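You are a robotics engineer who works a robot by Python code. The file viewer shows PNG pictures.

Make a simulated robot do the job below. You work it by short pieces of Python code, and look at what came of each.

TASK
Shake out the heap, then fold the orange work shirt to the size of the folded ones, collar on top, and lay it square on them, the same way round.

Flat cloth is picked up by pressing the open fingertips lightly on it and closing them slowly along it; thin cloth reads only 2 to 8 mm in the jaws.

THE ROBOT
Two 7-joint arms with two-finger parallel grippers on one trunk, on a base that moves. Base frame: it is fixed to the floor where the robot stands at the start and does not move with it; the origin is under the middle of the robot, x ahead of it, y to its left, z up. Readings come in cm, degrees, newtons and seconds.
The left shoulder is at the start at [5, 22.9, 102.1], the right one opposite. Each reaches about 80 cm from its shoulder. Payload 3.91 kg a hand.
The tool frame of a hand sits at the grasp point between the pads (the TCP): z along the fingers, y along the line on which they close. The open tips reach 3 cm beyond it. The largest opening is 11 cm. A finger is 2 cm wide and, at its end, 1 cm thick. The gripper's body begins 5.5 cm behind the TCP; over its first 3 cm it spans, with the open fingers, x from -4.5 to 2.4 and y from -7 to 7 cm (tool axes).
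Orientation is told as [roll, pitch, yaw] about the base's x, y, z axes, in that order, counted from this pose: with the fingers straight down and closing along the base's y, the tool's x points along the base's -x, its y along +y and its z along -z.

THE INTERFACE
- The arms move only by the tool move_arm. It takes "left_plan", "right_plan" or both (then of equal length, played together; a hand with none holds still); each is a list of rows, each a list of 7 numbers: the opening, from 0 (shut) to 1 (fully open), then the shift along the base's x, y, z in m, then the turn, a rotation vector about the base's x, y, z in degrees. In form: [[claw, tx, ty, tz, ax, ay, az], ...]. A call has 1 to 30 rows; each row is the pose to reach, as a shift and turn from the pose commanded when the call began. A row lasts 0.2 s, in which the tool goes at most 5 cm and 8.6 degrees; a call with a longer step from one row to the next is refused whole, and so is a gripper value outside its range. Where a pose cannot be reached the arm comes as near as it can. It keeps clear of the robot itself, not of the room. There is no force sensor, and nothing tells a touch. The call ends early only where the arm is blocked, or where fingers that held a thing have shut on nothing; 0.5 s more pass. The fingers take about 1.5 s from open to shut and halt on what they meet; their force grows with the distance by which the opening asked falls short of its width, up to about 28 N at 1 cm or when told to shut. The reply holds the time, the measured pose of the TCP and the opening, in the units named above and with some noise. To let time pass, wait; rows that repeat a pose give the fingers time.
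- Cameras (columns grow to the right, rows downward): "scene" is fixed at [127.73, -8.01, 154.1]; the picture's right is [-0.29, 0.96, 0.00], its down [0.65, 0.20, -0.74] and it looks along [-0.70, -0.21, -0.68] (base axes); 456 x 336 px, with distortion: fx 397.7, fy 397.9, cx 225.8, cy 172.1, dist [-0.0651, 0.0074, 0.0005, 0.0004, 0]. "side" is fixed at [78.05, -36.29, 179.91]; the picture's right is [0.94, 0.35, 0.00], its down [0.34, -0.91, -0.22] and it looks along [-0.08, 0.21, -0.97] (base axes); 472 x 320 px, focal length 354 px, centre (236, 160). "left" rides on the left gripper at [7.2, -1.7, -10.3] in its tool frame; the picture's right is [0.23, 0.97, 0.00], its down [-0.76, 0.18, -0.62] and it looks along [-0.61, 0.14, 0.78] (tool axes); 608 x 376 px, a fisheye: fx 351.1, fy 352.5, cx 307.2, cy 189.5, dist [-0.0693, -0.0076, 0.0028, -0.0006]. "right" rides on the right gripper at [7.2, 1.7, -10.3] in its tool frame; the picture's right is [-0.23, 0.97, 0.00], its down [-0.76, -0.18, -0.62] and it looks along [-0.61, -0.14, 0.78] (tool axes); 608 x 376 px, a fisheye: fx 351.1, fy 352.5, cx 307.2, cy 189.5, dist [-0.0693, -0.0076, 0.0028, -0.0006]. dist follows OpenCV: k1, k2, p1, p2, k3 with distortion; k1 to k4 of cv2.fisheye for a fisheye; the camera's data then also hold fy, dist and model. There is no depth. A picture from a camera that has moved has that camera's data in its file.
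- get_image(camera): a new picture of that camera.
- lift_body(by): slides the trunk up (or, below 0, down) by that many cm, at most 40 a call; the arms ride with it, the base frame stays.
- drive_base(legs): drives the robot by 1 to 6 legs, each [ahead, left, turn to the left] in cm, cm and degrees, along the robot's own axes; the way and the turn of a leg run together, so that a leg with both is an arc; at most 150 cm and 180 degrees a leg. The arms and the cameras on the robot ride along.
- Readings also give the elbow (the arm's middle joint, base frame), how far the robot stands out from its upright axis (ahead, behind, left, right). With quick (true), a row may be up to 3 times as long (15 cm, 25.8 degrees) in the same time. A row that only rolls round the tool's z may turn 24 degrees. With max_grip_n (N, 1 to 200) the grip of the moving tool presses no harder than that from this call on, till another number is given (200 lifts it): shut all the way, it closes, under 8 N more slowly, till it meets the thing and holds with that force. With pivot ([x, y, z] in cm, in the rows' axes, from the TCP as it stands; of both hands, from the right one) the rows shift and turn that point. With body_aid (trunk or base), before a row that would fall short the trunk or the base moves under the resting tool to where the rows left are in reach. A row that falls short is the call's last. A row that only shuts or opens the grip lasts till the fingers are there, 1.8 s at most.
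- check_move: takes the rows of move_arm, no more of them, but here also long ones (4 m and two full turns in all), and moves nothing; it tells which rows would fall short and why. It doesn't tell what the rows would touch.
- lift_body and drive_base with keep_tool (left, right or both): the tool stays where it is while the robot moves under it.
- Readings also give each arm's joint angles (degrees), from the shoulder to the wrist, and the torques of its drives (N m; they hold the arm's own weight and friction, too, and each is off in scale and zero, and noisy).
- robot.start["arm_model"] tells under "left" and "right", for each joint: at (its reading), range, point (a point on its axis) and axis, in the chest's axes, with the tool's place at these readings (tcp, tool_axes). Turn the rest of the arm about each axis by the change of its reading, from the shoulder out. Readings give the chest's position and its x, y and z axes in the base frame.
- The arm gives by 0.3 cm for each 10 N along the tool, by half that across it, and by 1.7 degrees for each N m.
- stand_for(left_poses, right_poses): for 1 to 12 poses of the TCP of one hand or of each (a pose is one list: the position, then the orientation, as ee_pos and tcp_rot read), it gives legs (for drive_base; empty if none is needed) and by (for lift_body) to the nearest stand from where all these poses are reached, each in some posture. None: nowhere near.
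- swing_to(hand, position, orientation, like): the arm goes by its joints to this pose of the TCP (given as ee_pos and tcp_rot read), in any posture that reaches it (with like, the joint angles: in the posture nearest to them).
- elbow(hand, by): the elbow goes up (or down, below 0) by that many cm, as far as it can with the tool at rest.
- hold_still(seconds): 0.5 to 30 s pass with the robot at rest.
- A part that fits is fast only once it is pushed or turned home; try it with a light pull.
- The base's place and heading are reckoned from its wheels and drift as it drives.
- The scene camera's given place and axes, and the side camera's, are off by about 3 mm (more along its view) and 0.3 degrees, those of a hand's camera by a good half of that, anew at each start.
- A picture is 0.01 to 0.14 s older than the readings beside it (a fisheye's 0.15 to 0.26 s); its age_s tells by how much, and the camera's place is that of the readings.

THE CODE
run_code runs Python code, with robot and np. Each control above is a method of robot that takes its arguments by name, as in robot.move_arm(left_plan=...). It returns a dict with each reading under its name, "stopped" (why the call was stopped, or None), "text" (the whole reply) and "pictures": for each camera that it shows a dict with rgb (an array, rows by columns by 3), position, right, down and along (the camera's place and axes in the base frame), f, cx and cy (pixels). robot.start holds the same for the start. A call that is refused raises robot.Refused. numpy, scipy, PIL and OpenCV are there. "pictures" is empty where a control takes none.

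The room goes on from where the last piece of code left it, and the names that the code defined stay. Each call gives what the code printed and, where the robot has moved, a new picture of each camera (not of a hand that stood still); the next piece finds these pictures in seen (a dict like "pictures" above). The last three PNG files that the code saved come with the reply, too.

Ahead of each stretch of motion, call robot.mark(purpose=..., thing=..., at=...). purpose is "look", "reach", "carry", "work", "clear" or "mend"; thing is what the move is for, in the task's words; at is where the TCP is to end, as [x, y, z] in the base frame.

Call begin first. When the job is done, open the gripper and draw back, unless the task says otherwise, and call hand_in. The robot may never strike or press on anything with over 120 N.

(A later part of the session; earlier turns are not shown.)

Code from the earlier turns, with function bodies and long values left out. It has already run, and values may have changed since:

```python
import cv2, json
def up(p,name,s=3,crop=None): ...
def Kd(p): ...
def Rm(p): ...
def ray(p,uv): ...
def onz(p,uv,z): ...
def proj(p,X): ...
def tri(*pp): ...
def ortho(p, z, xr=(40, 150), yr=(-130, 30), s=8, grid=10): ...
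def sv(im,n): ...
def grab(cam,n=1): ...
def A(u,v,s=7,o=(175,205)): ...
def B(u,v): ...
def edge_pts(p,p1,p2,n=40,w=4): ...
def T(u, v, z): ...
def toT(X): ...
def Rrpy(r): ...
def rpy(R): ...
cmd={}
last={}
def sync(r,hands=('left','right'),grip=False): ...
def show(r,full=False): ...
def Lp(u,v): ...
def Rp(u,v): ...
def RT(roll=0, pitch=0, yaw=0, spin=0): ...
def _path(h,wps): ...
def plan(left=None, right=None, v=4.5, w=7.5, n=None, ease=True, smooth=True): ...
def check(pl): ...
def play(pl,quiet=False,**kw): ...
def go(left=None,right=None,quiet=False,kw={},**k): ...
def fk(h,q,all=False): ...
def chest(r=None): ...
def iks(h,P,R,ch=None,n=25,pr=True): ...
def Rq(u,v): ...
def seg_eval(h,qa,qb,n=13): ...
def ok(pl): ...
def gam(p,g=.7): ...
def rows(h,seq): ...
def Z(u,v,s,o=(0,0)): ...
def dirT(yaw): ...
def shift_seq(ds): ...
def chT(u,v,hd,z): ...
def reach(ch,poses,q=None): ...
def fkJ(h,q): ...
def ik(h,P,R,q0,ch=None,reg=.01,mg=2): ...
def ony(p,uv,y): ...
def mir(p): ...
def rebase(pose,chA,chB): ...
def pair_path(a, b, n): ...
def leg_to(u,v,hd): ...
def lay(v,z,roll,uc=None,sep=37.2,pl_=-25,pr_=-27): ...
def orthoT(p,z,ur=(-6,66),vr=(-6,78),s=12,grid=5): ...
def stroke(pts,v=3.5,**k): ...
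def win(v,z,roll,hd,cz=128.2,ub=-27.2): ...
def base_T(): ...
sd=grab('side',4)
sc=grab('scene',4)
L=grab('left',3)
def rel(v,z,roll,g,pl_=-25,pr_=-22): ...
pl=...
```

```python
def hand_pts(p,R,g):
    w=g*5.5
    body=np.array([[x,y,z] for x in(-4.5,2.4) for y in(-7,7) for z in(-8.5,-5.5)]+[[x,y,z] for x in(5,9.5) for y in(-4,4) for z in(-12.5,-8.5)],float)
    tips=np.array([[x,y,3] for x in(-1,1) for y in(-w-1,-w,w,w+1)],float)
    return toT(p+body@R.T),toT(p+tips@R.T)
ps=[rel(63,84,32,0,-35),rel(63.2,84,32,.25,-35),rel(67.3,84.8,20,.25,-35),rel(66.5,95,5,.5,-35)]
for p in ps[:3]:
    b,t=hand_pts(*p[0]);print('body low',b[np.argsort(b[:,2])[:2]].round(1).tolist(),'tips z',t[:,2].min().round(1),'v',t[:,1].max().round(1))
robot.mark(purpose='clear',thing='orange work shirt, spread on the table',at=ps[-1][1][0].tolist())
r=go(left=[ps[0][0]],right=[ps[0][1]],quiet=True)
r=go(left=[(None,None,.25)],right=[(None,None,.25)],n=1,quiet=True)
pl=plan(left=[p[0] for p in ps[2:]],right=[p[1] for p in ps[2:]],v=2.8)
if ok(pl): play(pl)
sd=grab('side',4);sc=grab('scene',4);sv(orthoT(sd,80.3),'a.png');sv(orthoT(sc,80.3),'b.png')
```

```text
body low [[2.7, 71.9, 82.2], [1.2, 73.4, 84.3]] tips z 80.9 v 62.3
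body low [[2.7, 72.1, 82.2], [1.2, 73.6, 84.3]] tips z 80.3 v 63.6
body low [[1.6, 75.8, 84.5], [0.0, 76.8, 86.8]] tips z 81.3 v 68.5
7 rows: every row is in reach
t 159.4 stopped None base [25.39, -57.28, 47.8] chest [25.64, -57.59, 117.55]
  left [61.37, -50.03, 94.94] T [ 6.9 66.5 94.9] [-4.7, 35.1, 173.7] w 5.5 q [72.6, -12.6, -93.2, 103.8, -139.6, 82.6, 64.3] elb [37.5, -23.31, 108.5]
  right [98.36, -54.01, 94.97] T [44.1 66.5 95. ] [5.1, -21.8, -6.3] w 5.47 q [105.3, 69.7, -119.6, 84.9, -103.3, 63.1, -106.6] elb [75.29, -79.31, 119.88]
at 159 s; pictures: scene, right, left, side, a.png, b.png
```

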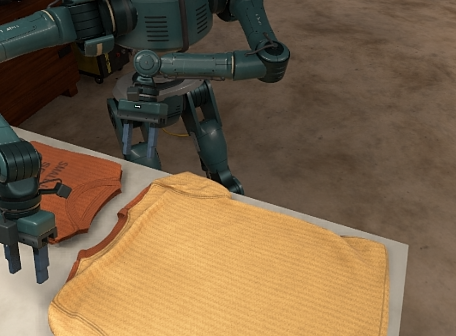

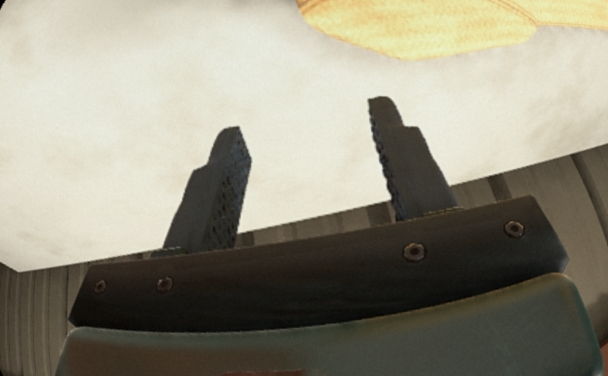

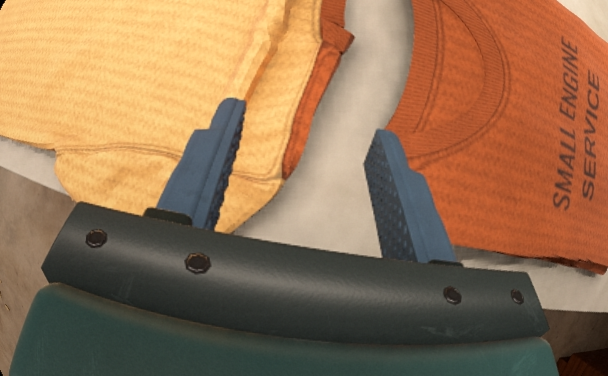

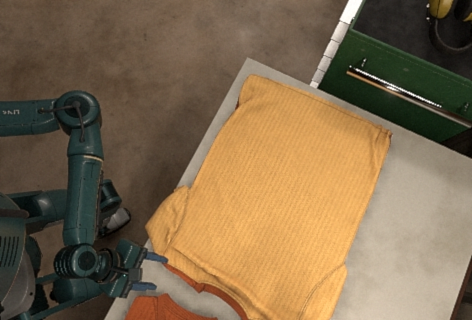

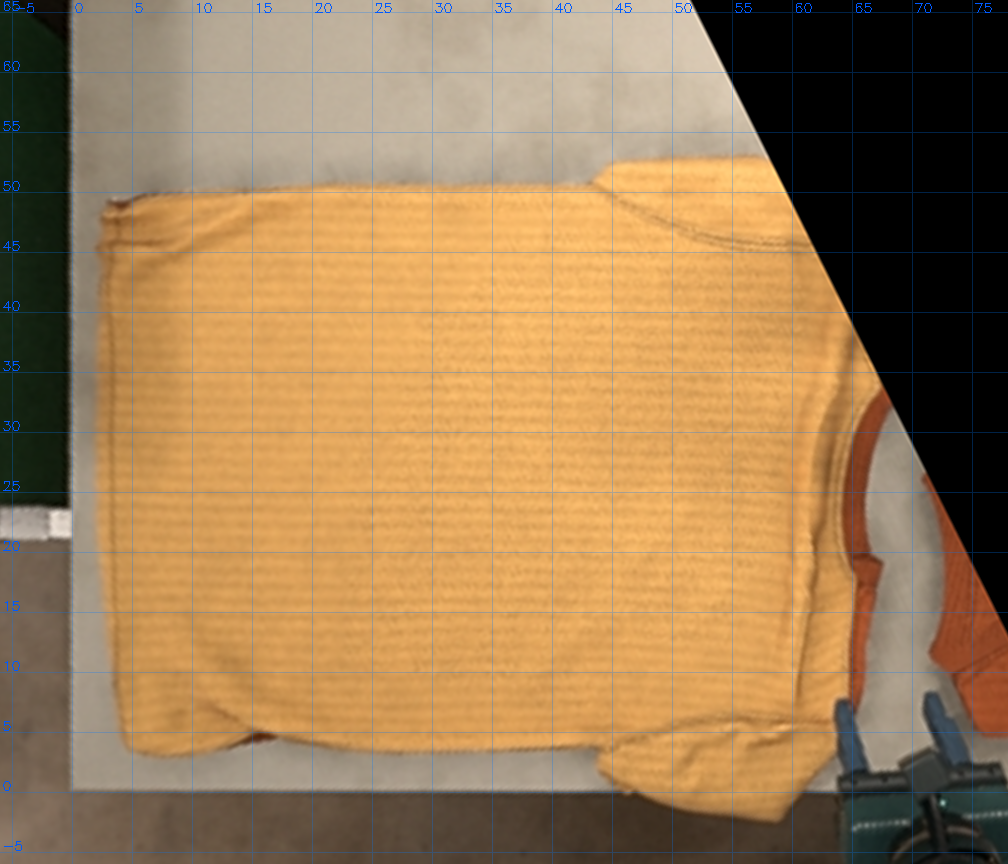

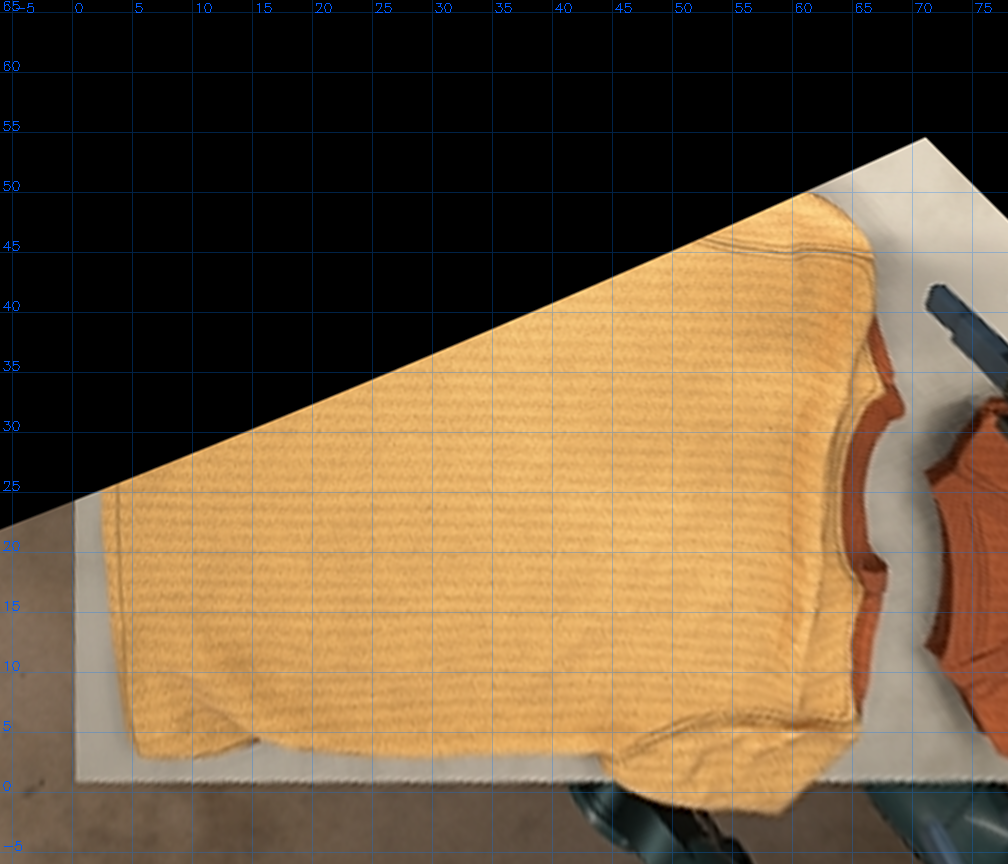

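```python
def tipT(u,v,z,R): return T(u,v,z)-3*R[:,2]   # TCP for a given fingertip centre
def FP(u,v,z,pitch,g=0,roll=0,yaw=0):
    R=RT(roll=roll,pitch=pitch,yaw=yaw,spin=180);return (tipT(u,v,z,R),R,g)
for cz in(117.5,124):
    print('near',cz);q=reach(chT(-20,31,0,cz),[(FP(5,8.5,90,-15),FP(2.3,55,90,-15)),(FP(5,8.5,79.5,-15),FP(2.3,55,79.5,-15)),(FP(11,8.5,86,10),FP(11,55,88,10)),(FP(18,8.5,82,40),FP(21,55,82,40))],{'left':np.array([100,20,-110,110,-80,70,60.]),'right':np.array([100,20,-110,110,-80,70,60.])})
for cz in(104,110,117):
    print('far',cz);reach(chT(-20,31,0,cz),[(FP(48,7,79.5,-25),FP(51.5,55,79.5,-28)),(FP(40,7,86,-35),FP(40,55,88,-35)),(FP(33,7,82,-48),FP(29,55,83,-48))],dict(q))
print(leg_to(-20,31,0))
```

```text
near 117.5
l [ 4.  9. 93.] e7.1 q[101, 63, -123, 142, -114, 71, 83] el[  0. -19. 119.] | r [ 2. 55. 93.] e9.3 q[97, 71, -121, 142, -114, 71, 74] el[ -3.  83. 118.] | 
l [ 4.  9. 82.] e1.6 q[80, 61, -133, 142, -152, 67, 100] el[  1. -18. 113.] | r [ 2. 55. 82.] e3.2 q[69, 68, -126, 142, -157, 67, 94] el[ -3.  82. 112.] | 
l [12.  8. 89.] e0.0 q[92, 58, -113, 126, -93, 76, 66] el[  3. -17. 117.] | r [12. 55. 91.] e0.0 q[87, 63, -103, 127, -92, 82, 63] el[  1.  81. 116.] | 
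l [20.  8. 84.] e0.0 q[78, 35, -107, 75, -68, 96, 38] el[ 11.  -8. 112.] | r [23. 55. 84.] e0.0 q[75, 33, -99, 65, -73, 102, 33] el[ 11.  69. 110.] | 
near 124
l [ 4.  9. 93.] e4.2 q[86, 62, -128, 142, -139, 68, 93] el[  1. -19. 122.] | r [ 2. 55. 93.] e6.1 q[76, 70, -122, 142, -143, 67, 86] el[ -3.  82. 120.] | 
l [ 4.  9. 82.] e0.1 q[63, 60, -125, 134, -162, 66, 100] el[ -0. -18. 115.] | r [ 2. 55. 82.] e1.3 q[29, 69, -89, 137, -162, 68, 83] el[ -9.  82. 113.] | 
l [12.  8. 89.] e0.0 q[76, 57, -107, 120, -103, 73, 66] el[  3. -17. 119.] | r [12. 55. 91.] e0.0 q[49, 60, -72, 122, -108, 90, 59] el[ -2.  80. 113.] | 
l [20.  8. 84.] e0.0 q[67, 32, -99, 66, -77, 96, 34] el[ 10.  -6. 113.] | r [23. 55. 84.] e0.0 q[56, 27, -74, 54, -97, 109, 27] el[  9.  66. 109.] | 
far 104
l [47.  7. 82.] e0.0 q[87, 32, -93, 64, -105, 64, 35] el[ 12.  -7. 102.] | r [50. 55. 82.] e0.0 q[76, 26, -69, 53, -121, 68, 26] el[13. 66. 98.] | 
l [38.  7. 88.] e0.0 q[91, 50, -91, 100, -118, 68, 55] el[  6. -14. 104.] | r [38. 55. 90.] e0.0 q[75, 48, -66, 100, -124, 81, 48] el[ 7. 76. 99.] | 
l [31.  7. 84.] e0.0 q[79, 62, -93, 123, -148, 65, 76] el[  1. -18. 101.] | r [27. 55. 85.] e0.0 q[58, 65, -69, 132, -149, 73, 70] el[-2. 81. 97.] | 
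far 110
l [47.  7. 82.] e0.0 q[81, 31, -95, 60, -107, 57, 36] el[ 12.  -6. 106.] | r [50. 55. 82.] e0.0 q[71, 24, -71, 48, -122, 61, 26] el[ 13.  65. 101.] | 
l [38.  7. 88.] e0.0 q[84, 50, -93, 99, -124, 62, 58] el[  6. -14. 108.] | r [38. 55. 90.] e0.0 q[68, 48, -68, 99, -129, 74, 50] el[  6.  76. 103.] | 
l [31.  7. 84.] e0.0 q[71, 60, -94, 119, -158, 60, 81] el[  1. -18. 104.] | r [27. 55. 85.] e0.0 q[50, 63, -72, 128, -160, 68, 74] el[ -3.  81. 100.] | 
far 117
l [47.  7. 82.] e0.0 q[75, 27, -98, 52, -107, 49, 34] el[ 13.  -4. 109.] | r [50. 55. 82.] e0.0 q[67, 19, -74, 38, -120, 51, 23] el[ 13.  62. 106.] | 
l [38.  7. 88.] e0.0 q[76, 48, -95, 95, -132, 56, 62] el[  7. -13. 112.] | r [38. 55. 90.] e0.0 q[62, 47, -71, 96, -136, 66, 52] el[  5.  75. 107.] | 
l [31.  7. 84.] e1.7 q[60, 56, -90, 111, -162, 55, 80] el[  1. -17. 108.] | r [27. 55. 85.] e2.5 q[49, 61, -78, 120, -162, 60, 75] el[ -2.  80. 106.] | 
[29.4, 39.3, -53.9]
at 159 s; pictures: none, as the robot has not moved
```

```python
robot.mark(purpose='reach',thing='near side of the orange work shirt',at=T(2.5,55,82.4).tolist())
r=robot.drive_base(legs=[leg_to(-27.5,31,0)]);show(r);sync(r);print(base_T())
pl=plan(left=[FP(7,30,92,-22,.45,yaw=-25),FP(5,8.7,86,-12,.42)],right=[(T(17,68,94),RT(pitch=-15,yaw=-10,spin=110),.45),FP(2.5,55,86,-12,.42)])
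if not r['stopped'] and ok(pl):
    play(pl);L=grab('left',3);Rr=grab('right',3);up(L,'a.png',2);up(Rr,'b.png',2)
```

```text
t 163.6 stopped None base [31.28, -11.96, -4.8] chest [31.11, -11.72, 117.57]
  left [58.76, -35.65, 94.86] T [ 2.8 52.5 94.9] [-4.7, 35.1, 120.9] w 5.5 q [72.5, -12.6, -93.2, 103.7, -139.7, 82.6, 64.4] elb [65.69, -0.48, 108.51]
  right [77.93, -67.55, 94.95] T [25.3 82.2 95. ] [5.2, -21.9, -59.2] w 5.47 q [105.3, 69.8, -119.6, 84.9, -103.4, 63.0, -106.6] elb [43.79, -64.4, 119.9]
[-27.1  31.9   1.4]
19 rows: right hand would fall short: row 19 (row 19: joint 4 at its end (1 is at the shoulder); short by 0.8 cm and 2.0 degrees; the last pose is in reach with the trunk moved by -25.0 cm; with body_aid the robot looks for a place from which the rows are in reach)
at 164 s; pictures: scene, right, left, side
```

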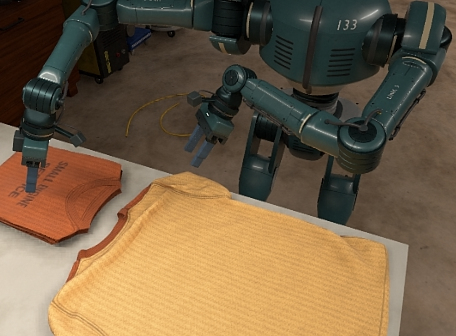

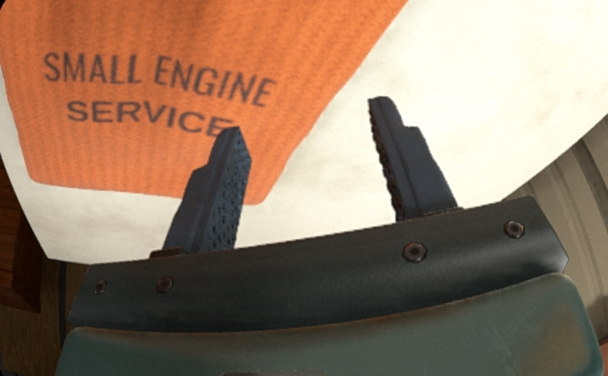

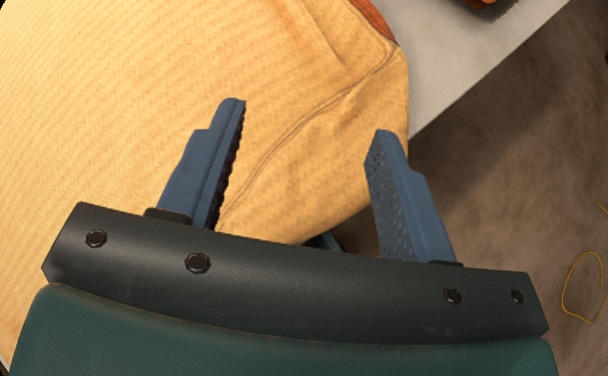

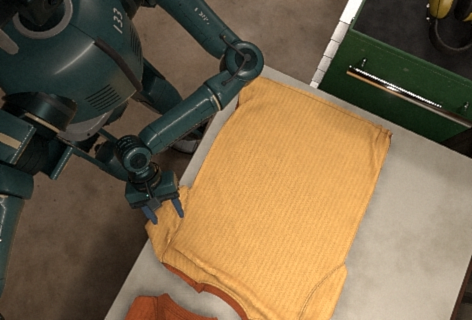

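```python
pl=plan(left=[FP(7,30,92,-18,.45,yaw=-25),FP(5,8.7,85.5,-4,.42)],right=[(T(17,68,94),RT(pitch=-10,yaw=-10,spin=110),.45),FP(2.5,55,85.5,-4,.42)])
def tips3(h,r=None):
    r=r or last;p=np.array(r[h+'_ee_pos']);R=Rrpy(r[h+'_tcp_rot']);w=r[h+'_gripper_width']/2
    return p+np.array([[x,s*y,3] for s in(-1,1) for x,y in((-1,w),(1,w),(1,w+1),(-1,w+1))])@R.T
def tipview(p,hs=('left','right'),s=10,rad=26,off=np.zeros(3)):
    out=[]
    for h in hs:
        uv=proj(p,tips3(h)+off);c_=uv.mean(0).round().astype(int)
        pad=cv2.copyMakeBorder(np.ascontiguousarray(p['rgb']),200,200,200,200,0)
        c_=np.clip(c_,-100,[p['rgb'].shape[1]+100,p['rgb'].shape[0]+100])
        im=cv2.resize(pad[c_[1]+200-rad:c_[1]+200+rad,c_[0]+200-rad:c_[0]+200+rad],None,fx=s,fy=s,interpolation=cv2.INTER_CUBIC)
        im=(255*(im/255.)**.75).astype(np.uint8)
        q=((uv-c_+rad+.5)*s).astype(np.int32);cv2.polylines(im,[q[:4],q[4:]],True,(255,0,0),1);out.append(im)
    return np.hstack(out)
if ok(pl):
    play(pl);L=grab('left',3);Rr=grab('right',3);sd=grab('side',3);sc=grab('scene',3)
    sv(np.vstack([tipview(sd),tipview(sc)]),'a.png')
    sv(np.hstack([orthoT(L,80,(-6,18),(-4,22),22,2),orthoT(sd,80,(-6,18),(-4,22),22,2)]),'b.png')
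    sv(np.hstack([orthoT(Rr,80.5,(-6,18),(42,68),22,2),orthoT(sd,80.5,(-6,18),(42,68),22,2)]),'c.png')
```

```text
19 rows: every row is in reach
t 167.7 stopped None base [31.28, -11.97, -4.8] chest [31.12, -11.74, 117.67]
  left [65.46, 7.72, 88.51] T [ 4.8  8.7 88.5] [0.0, 3.9, 174.0] w 4.6 q [60.0, 63.1, -80.3, 132.8, -115.2, 85.0, 68.4] elb [54.22, 36.11, 110.1]
  right [58.0, -38.04, 88.5] T [ 2.3 55.  88.5] [0.1, 4.2, 173.8] w 4.58 q [92.0, 67.3, -118.6, 139.6, -114.9, 71.5, 77.8] elb [45.28, -64.0, 117.23]
at 168 s; pictures: scene, right, left, side, a.png, b.png, c.png
```

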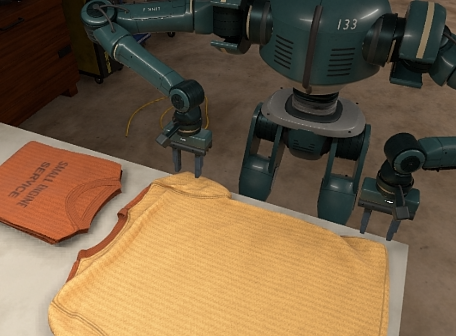

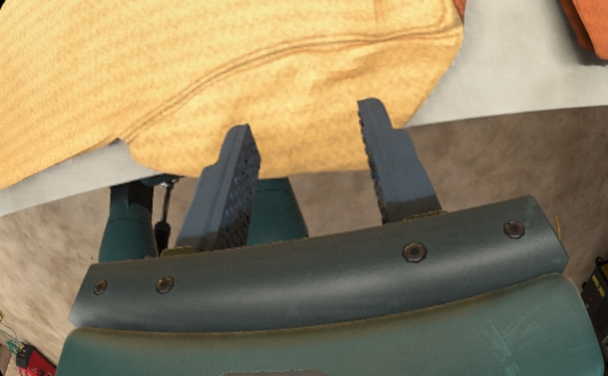

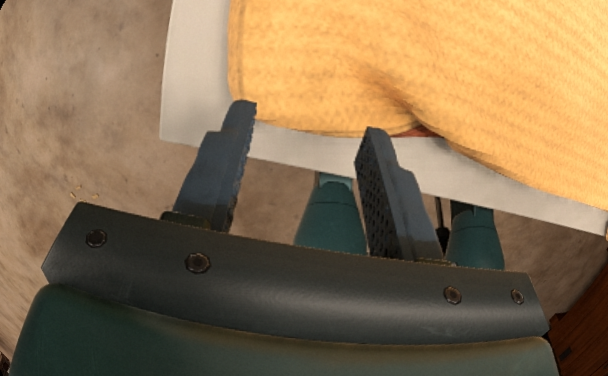

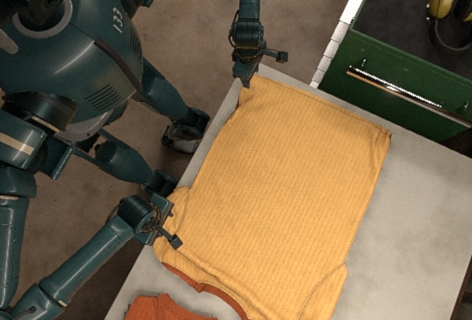

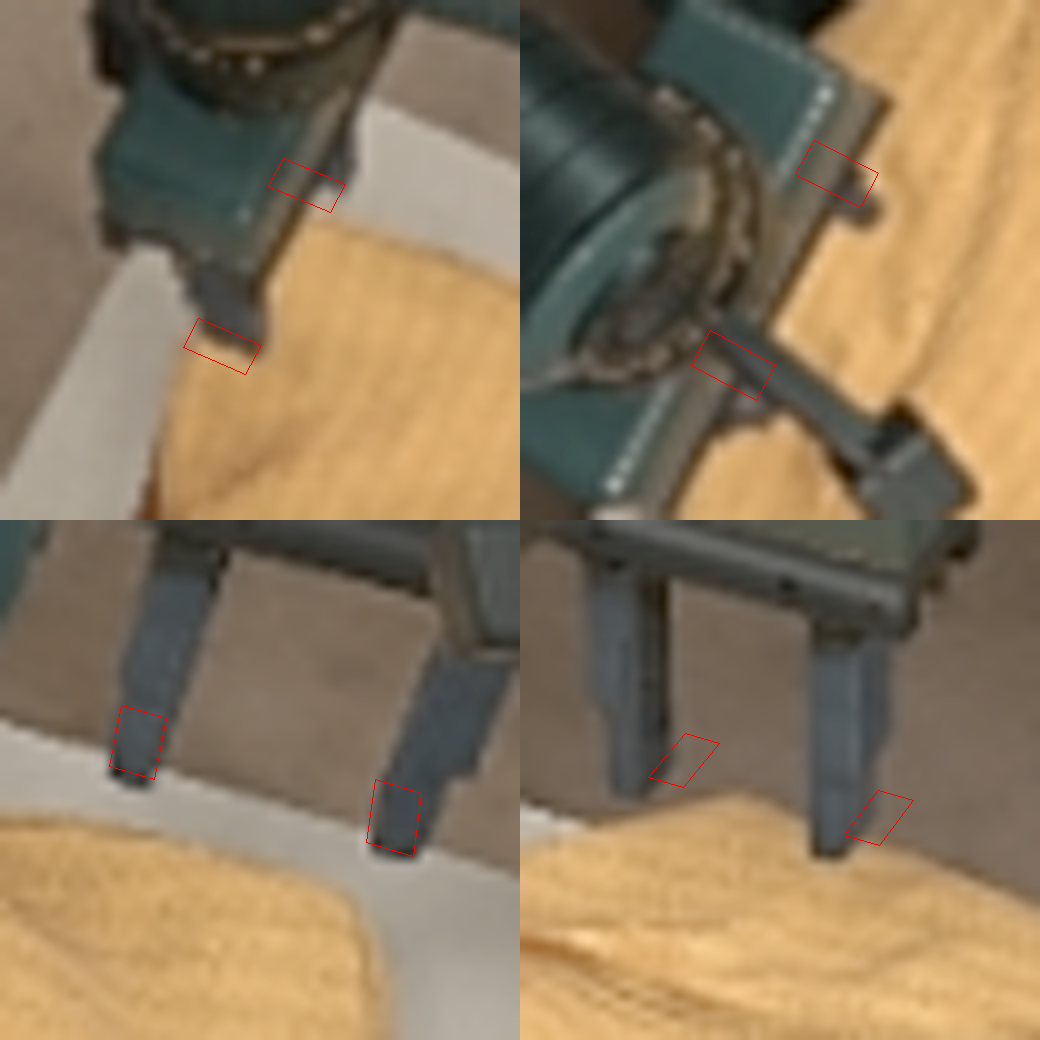

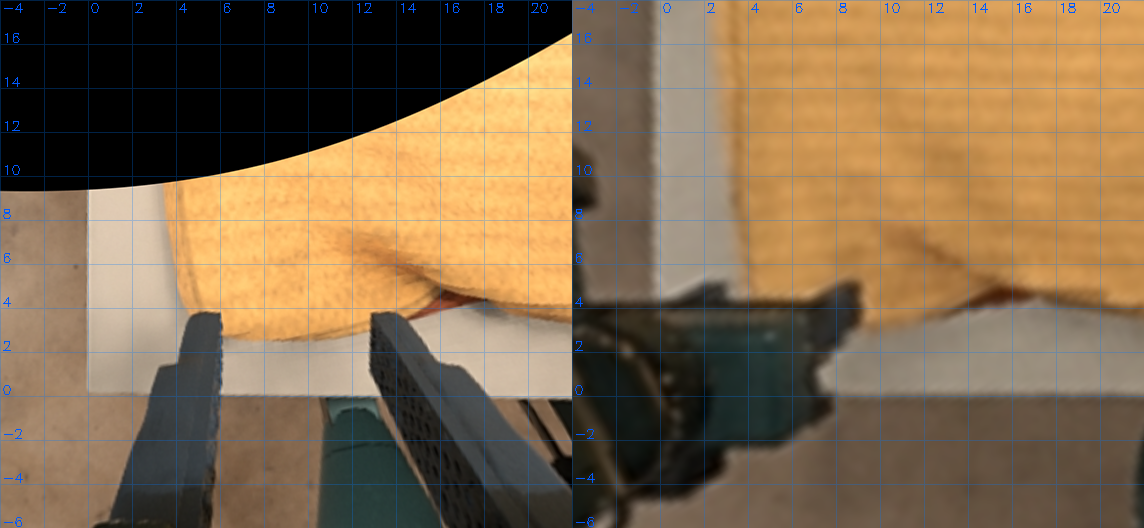

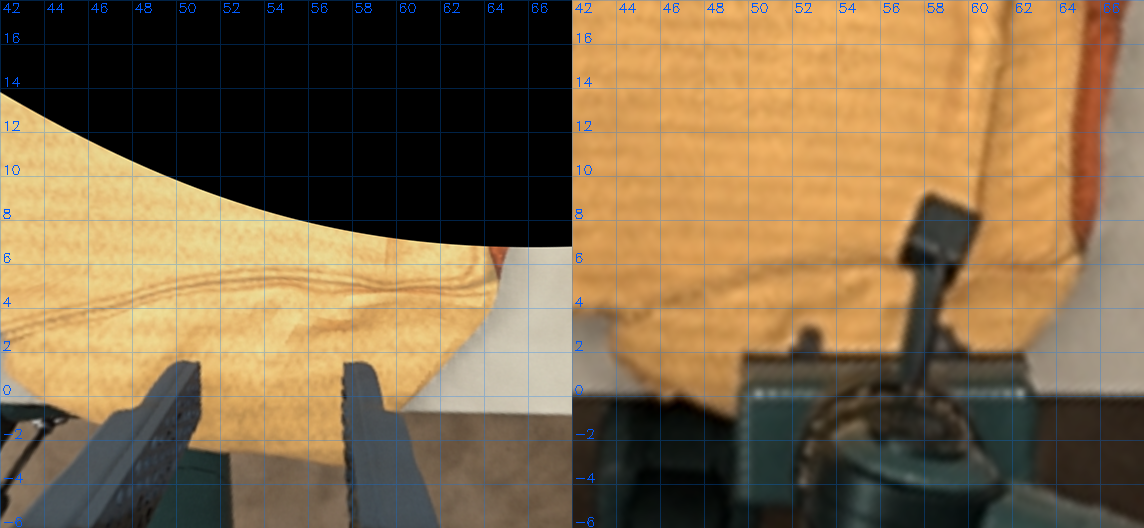

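```python
def force(h,r,r0):
    q=np.array(r[h+'_joint angles']);J=fkJ(h,q)[2][:3]*180/np.pi/100
    dt=np.array(r[h+'_joint torques'])-np.array(r0[h+'_joint torques'])
    return (chest()[1]@np.linalg.lstsq(J.T[:6],-dt[:6],rcond=None)[0]).round(1)
r0=dict(last)
pl=plan(left=[FP(4.4,8.8,79.35,-4,.42)],right=[FP(1.9,54.5,79.35,-4,.42)],v=2)
if ok(pl):
    r=play(pl)
    for h in('left','right'): print(h,'cmd z',cmd[h][0][2].round(2),'meas',r[h+'_ee_pos'][2],'F',force(h,r,r0),r[h+'_joint torques'],r0[h+'_joint torques'])
    up(grab('left',2),'a.png',3,(160,40,460,240));up(grab('right',2),'b.png',3,(160,40,460,240))
```

```text
5 rows: every row is in reach
t 169.0 stopped None base [31.28, -11.97, -4.8] chest [30.95, -11.71, 117.67]
  left [64.87, 7.61, 83.12] T [ 4.2  8.8 83.1] [0.3, 4.3, 173.9] w 4.55 q [53.5, 61.4, -84.2, 128.6, -124.1, 78.7, 68.5] elb [53.81, 35.61, 107.9]
  right [57.58, -37.46, 83.42] T [ 1.8 54.4 83.4] [-0.7, 4.6, 173.9] w 4.5 q [85.1, 63.1, -123.0, 135.1, -124.7, 65.0, 82.1] elb [47.11, -63.1, 115.19]
left cmd z 82.34 meas 83.12 F [ 0.6  0.9 19. ] [3.35, 3.02, 0.74, 0.47, -0.13, -0.46, -0.12] [8.78, 3.05, 5.39, 2.73, -0.3, 0.13, -0.03]
right cmd z 82.34 meas 83.42 F [ 3.8 -3.1 25.3] [0.34, -1.37, -2.04, -0.11, 0.39, -0.69, -0.14] [7.34, -0.81, 4.73, 1.03, -0.11, 0.12, -0.06]
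at 169 s; pictures: scene, right, left, side, a.png, b.png
```

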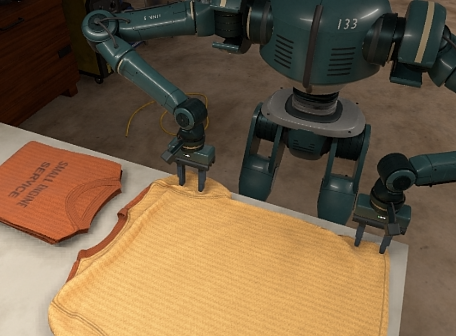

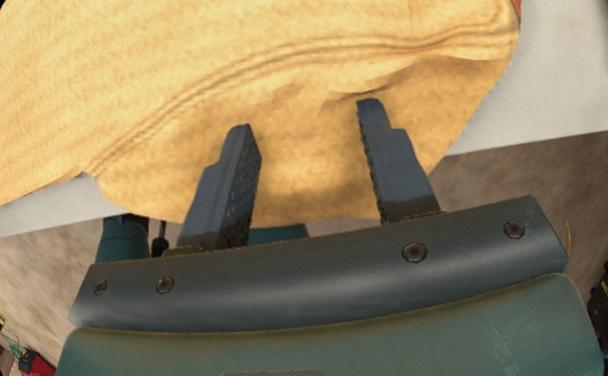

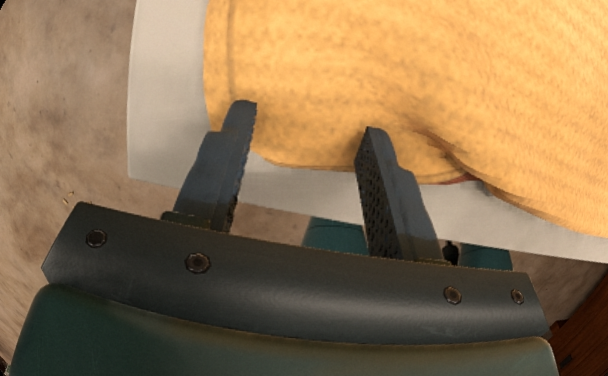

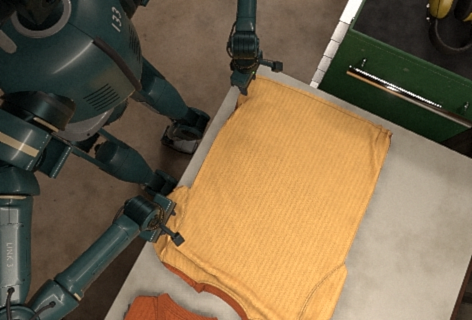

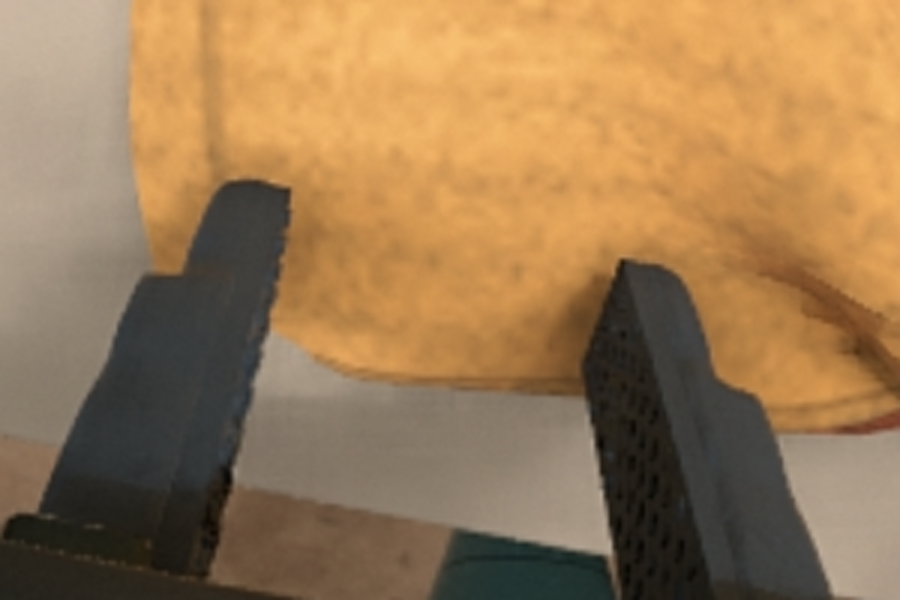

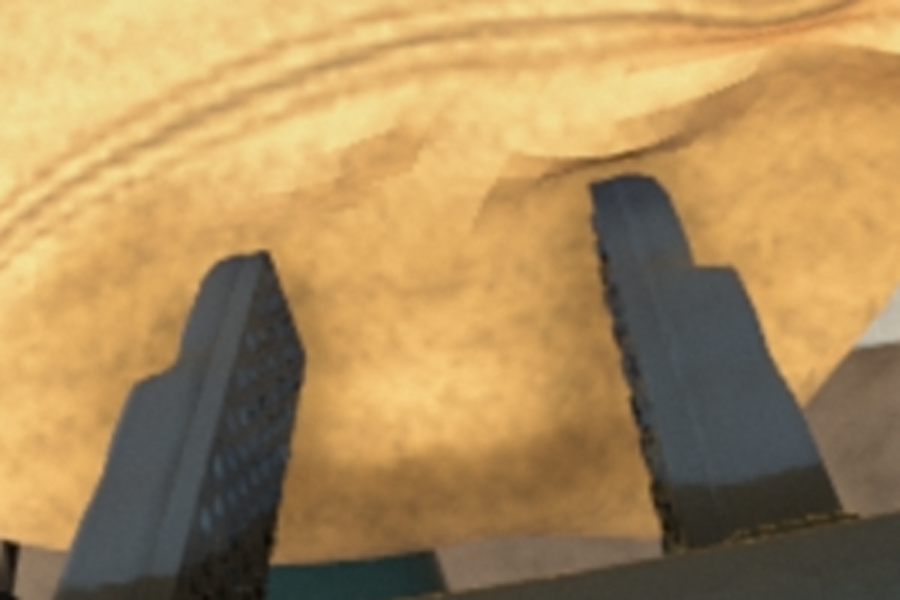

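```python
def pinch(dz,hands=('left','right'),w0=None):
    # ease to measured z + dz, then close slowly
    pl={}
    for h in hands:
        p=cmd[h][0].copy();p[2]=last[h+'_ee_pos'][2]+dz;g0=cmd[h][2]
        gs=[g0]+list(np.linspace(g0,.14,7)[1:])+[0,0,0]
        pl[h]=[(p+[0,0,.012*i],cmd[h][1],g) for i,g in enumerate(gs)]
    return play(pl)
r=pinch(-.28)
for h in('left','right'): print(h,'cmd z',cmd[h][0][2].round(2),'meas',r[h+'_ee_pos'][2],'F',force(h,r,r0))
up(grab('left',2),'a.png',3,(160,40,460,240));up(grab('right',2),'b.png',3,(160,40,460,240))
```

```text
t 182.5 stopped None base [31.28, -11.96, -4.8] chest [31.1, -11.7, 117.55]
  left [64.82, 7.59, 83.16] T [ 4.2  8.9 83.2] [-0.1, 4.3, 174.0] w 0.57 q [53.5, 61.3, -84.0, 129.1, -124.2, 79.5, 69.0] elb [53.8, 35.61, 107.78]
  right [57.54, -37.34, 83.49] T [ 1.8 54.3 83.5] [0.0, 4.2, 174.0] w 0.72 q [85.1, 62.7, -122.6, 135.5, -124.3, 66.2, 82.5] elb [47.29, -63.0, 115.11]
left cmd z 82.95 meas 83.16 F [ 1.7 -1.8  4.2]
right cmd z 83.25 meas 83.49 F [3.  3.6 4.4]
at 183 s; pictures: scene, right, left, side, a.png, b.png
```

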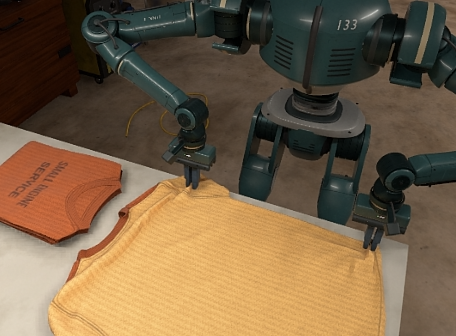

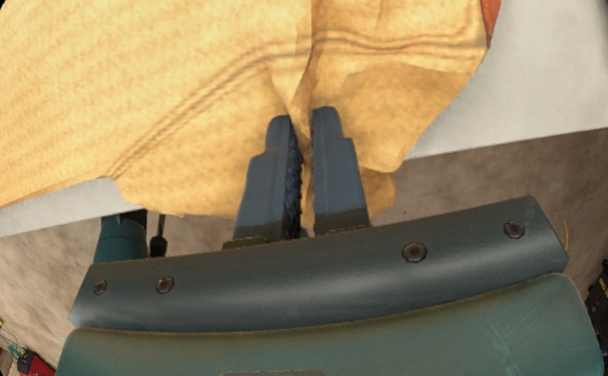

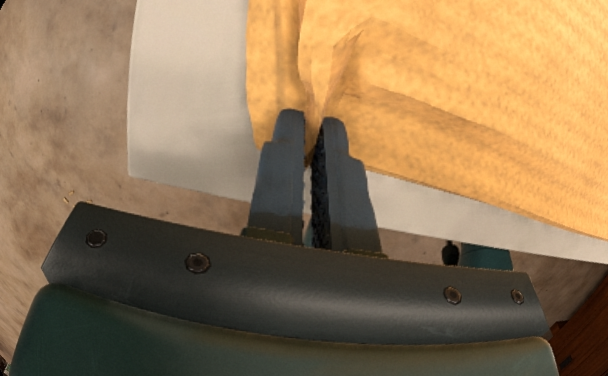

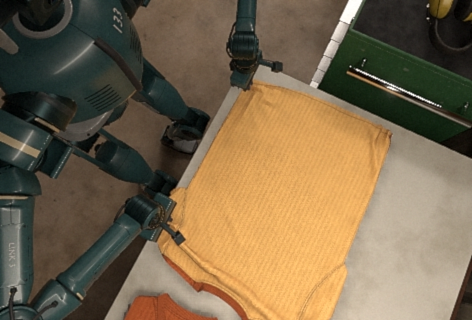

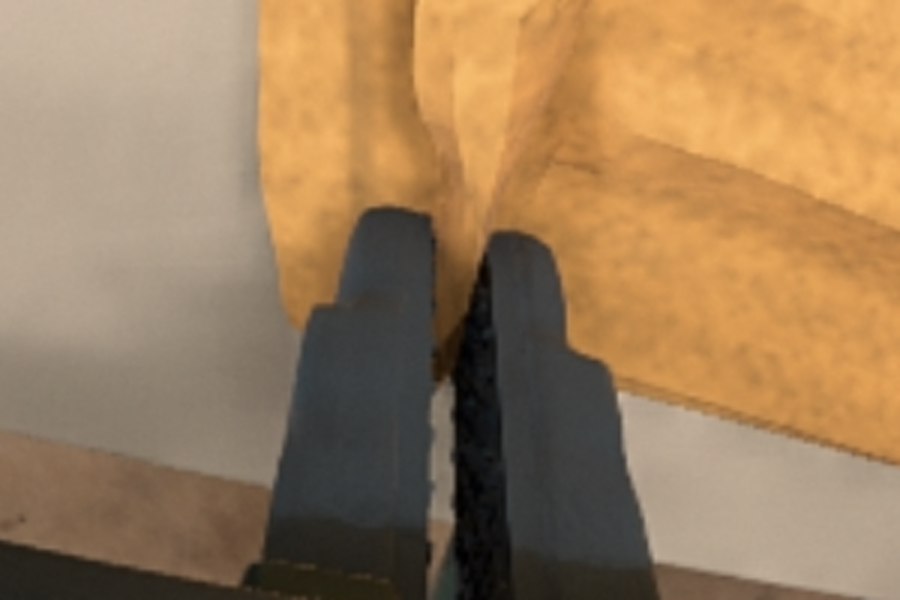

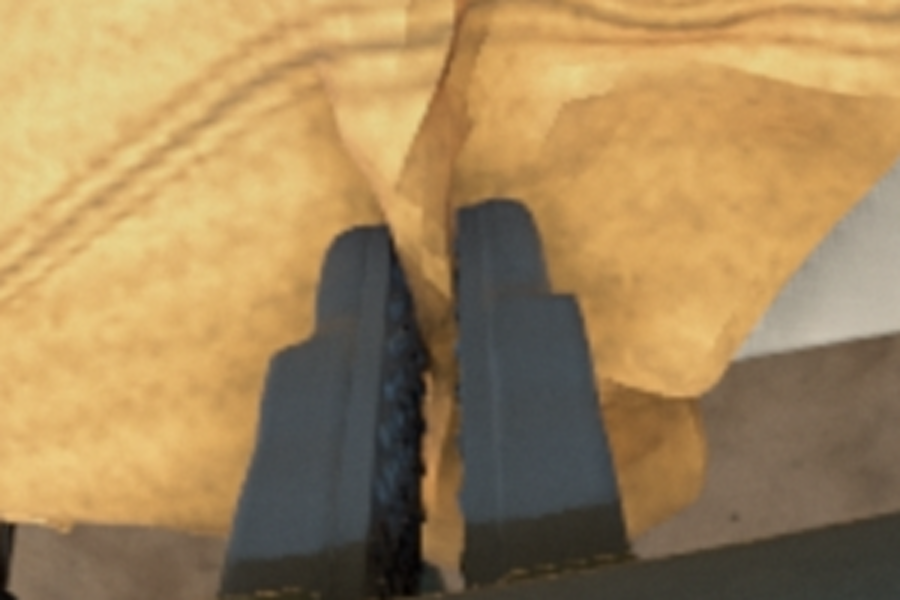

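```python
robot.mark(purpose='work',thing='fold the near side of the orange work shirt in',at=T(22,54,84.5).tolist())
pl=plan(left=[FP(5.6,9.3,84.2,0),FP(10.5,9.5,87,14),FP(15.8,9.4,85.6,32)],right=[FP(3.6,54,85.5,0),FP(10,53.8,89,14),FP(16.8,53.9,87.2,32)],v=2.2,w=6)
if ok(pl):
    play(pl);sd=grab('side',3);sc=grab('scene',3)
    sv(orthoT(sd,80.5,(-6,40),(-4,76),13),'a.png');up(sc,'b.png',3,(40,90,456,336))
```

```text
11 rows: every row is in reach
t 185.2 stopped None base [31.28, -11.97, -4.8] chest [31.16, -11.73, 117.58]
  left [77.87, 5.65, 88.18] T [17.4  9.4 88.2] [-0.2, -31.8, 173.9] w 0.38 q [74.6, 33.2, -88.9, 71.7, -80.6, 104.3, 38.8] elb [65.38, 23.71, 110.39]
  right [74.15, -38.67, 89.72] T [18.4 53.9 89.7] [0.2, -32.2, 173.7] w 0.7 q [88.5, 34.2, -110.4, 72.3, -65.2, 95.4, 35.9] elb [59.31, -53.1, 116.2]
at 186 s; pictures: scene, right, left, side, a.png, b.png
```

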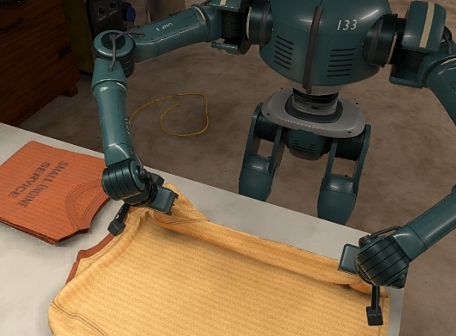

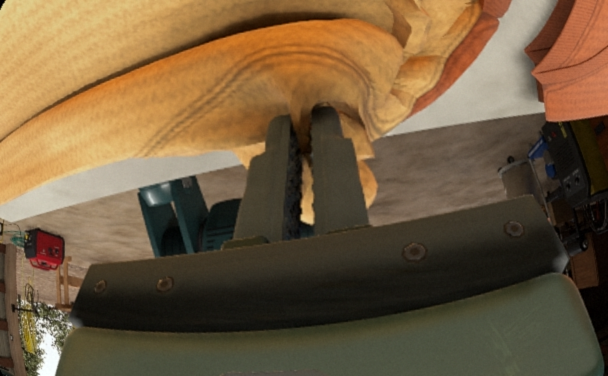

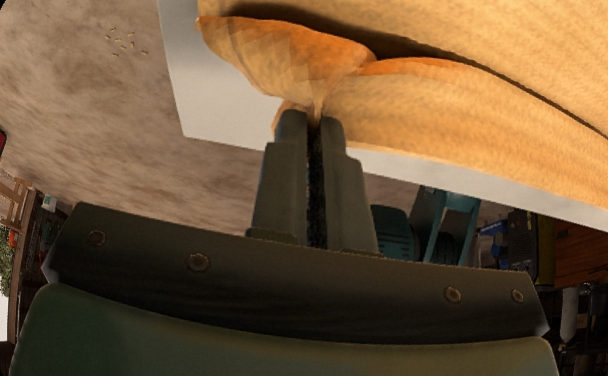

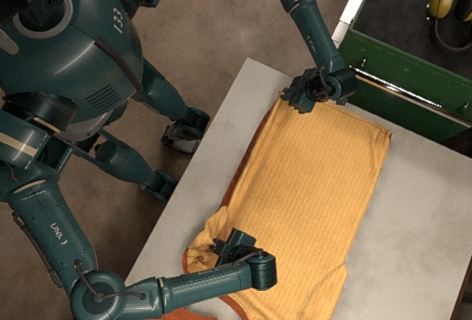

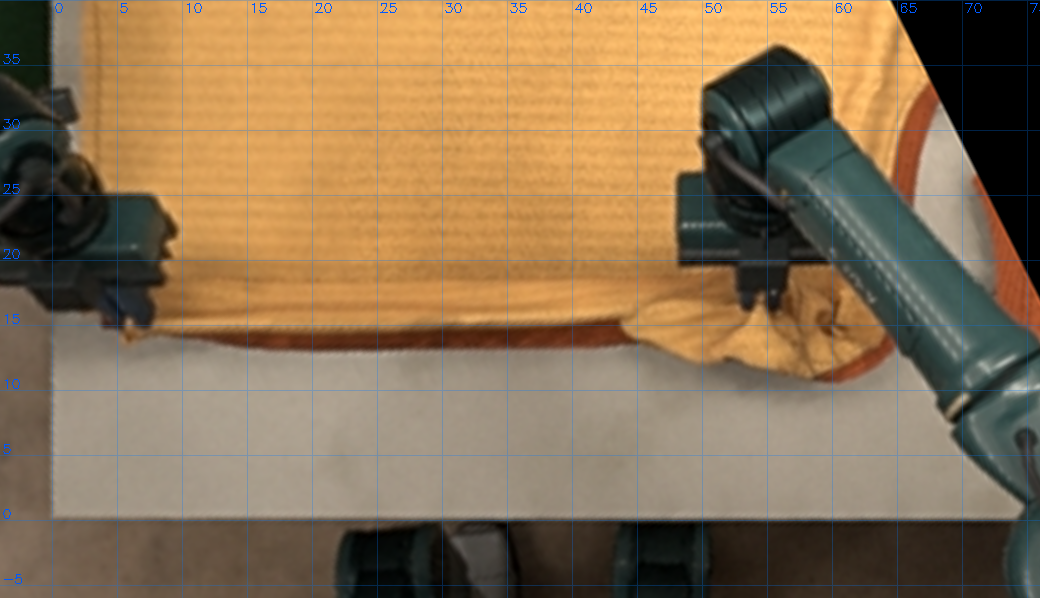

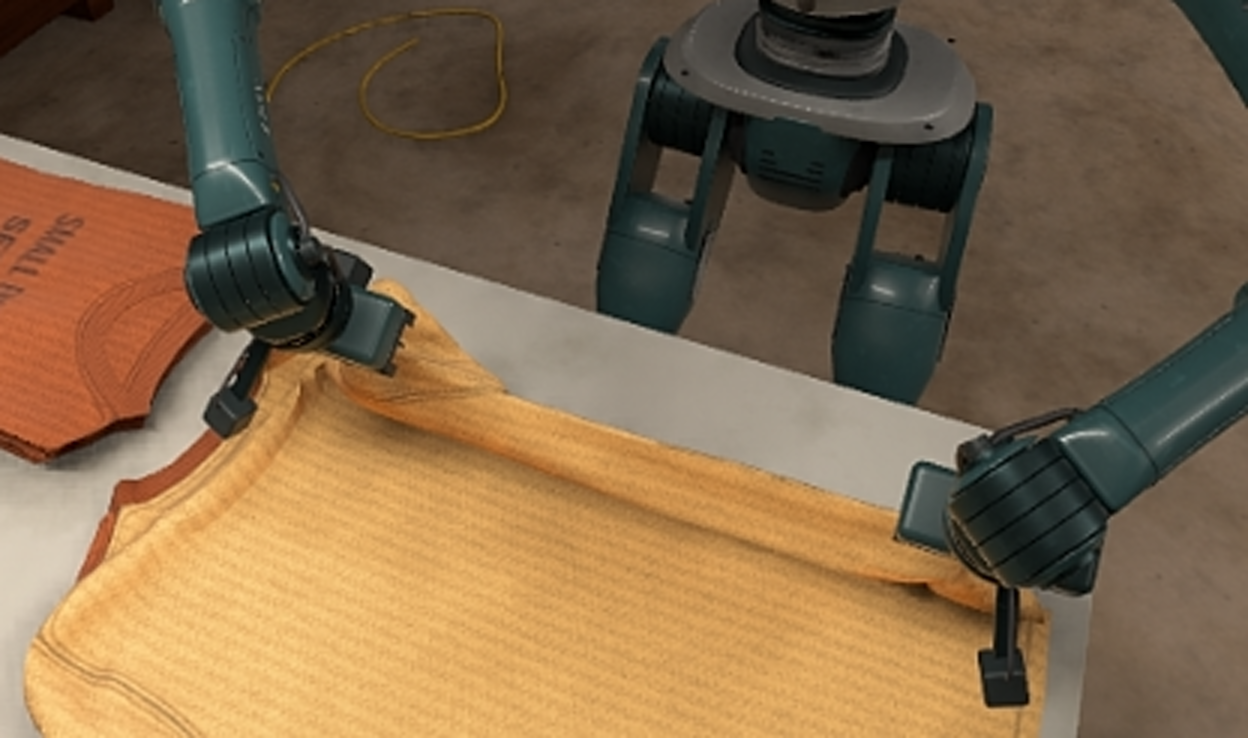

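```python
pl=plan(left=[FP(17.0,8.6,82.6,44)],right=[FP(21,54.6,83.2,42)],v=2,w=4)
if ok(pl):
    play(pl);sd=grab('side',3);sc=grab('scene',3)
    sv(orthoT(sd,80.8,(-2,40),(-4,76),13),'a.png');up(grab('left',2),'b.png',2);up(grab('right',2),'c.png',2)
```

```text
5 rows: every row is in reach
t 187.1 stopped None base [31.28, -11.97, -4.8] chest [31.15, -11.73, 117.5]
  left [79.67, 6.21, 84.78] T [19.1  8.6 84.8] [-0.1, -43.7, 173.7] w 0.38 q [72.8, 20.3, -95.1, 43.9, -76.4, 111.1, 23.8] elb [67.17, 17.09, 108.49]
  right [78.62, -39.83, 85.47] T [23.  54.5 85.5] [-0.1, -41.7, 173.9] w 0.7 q [77.9, 14.5, -111.5, 28.8, -63.5, 108.5, 14.3] elb [63.2, -43.5, 110.4]
at 187 s; pictures: scene, right, left, side, a.png, b.png, c.png
```

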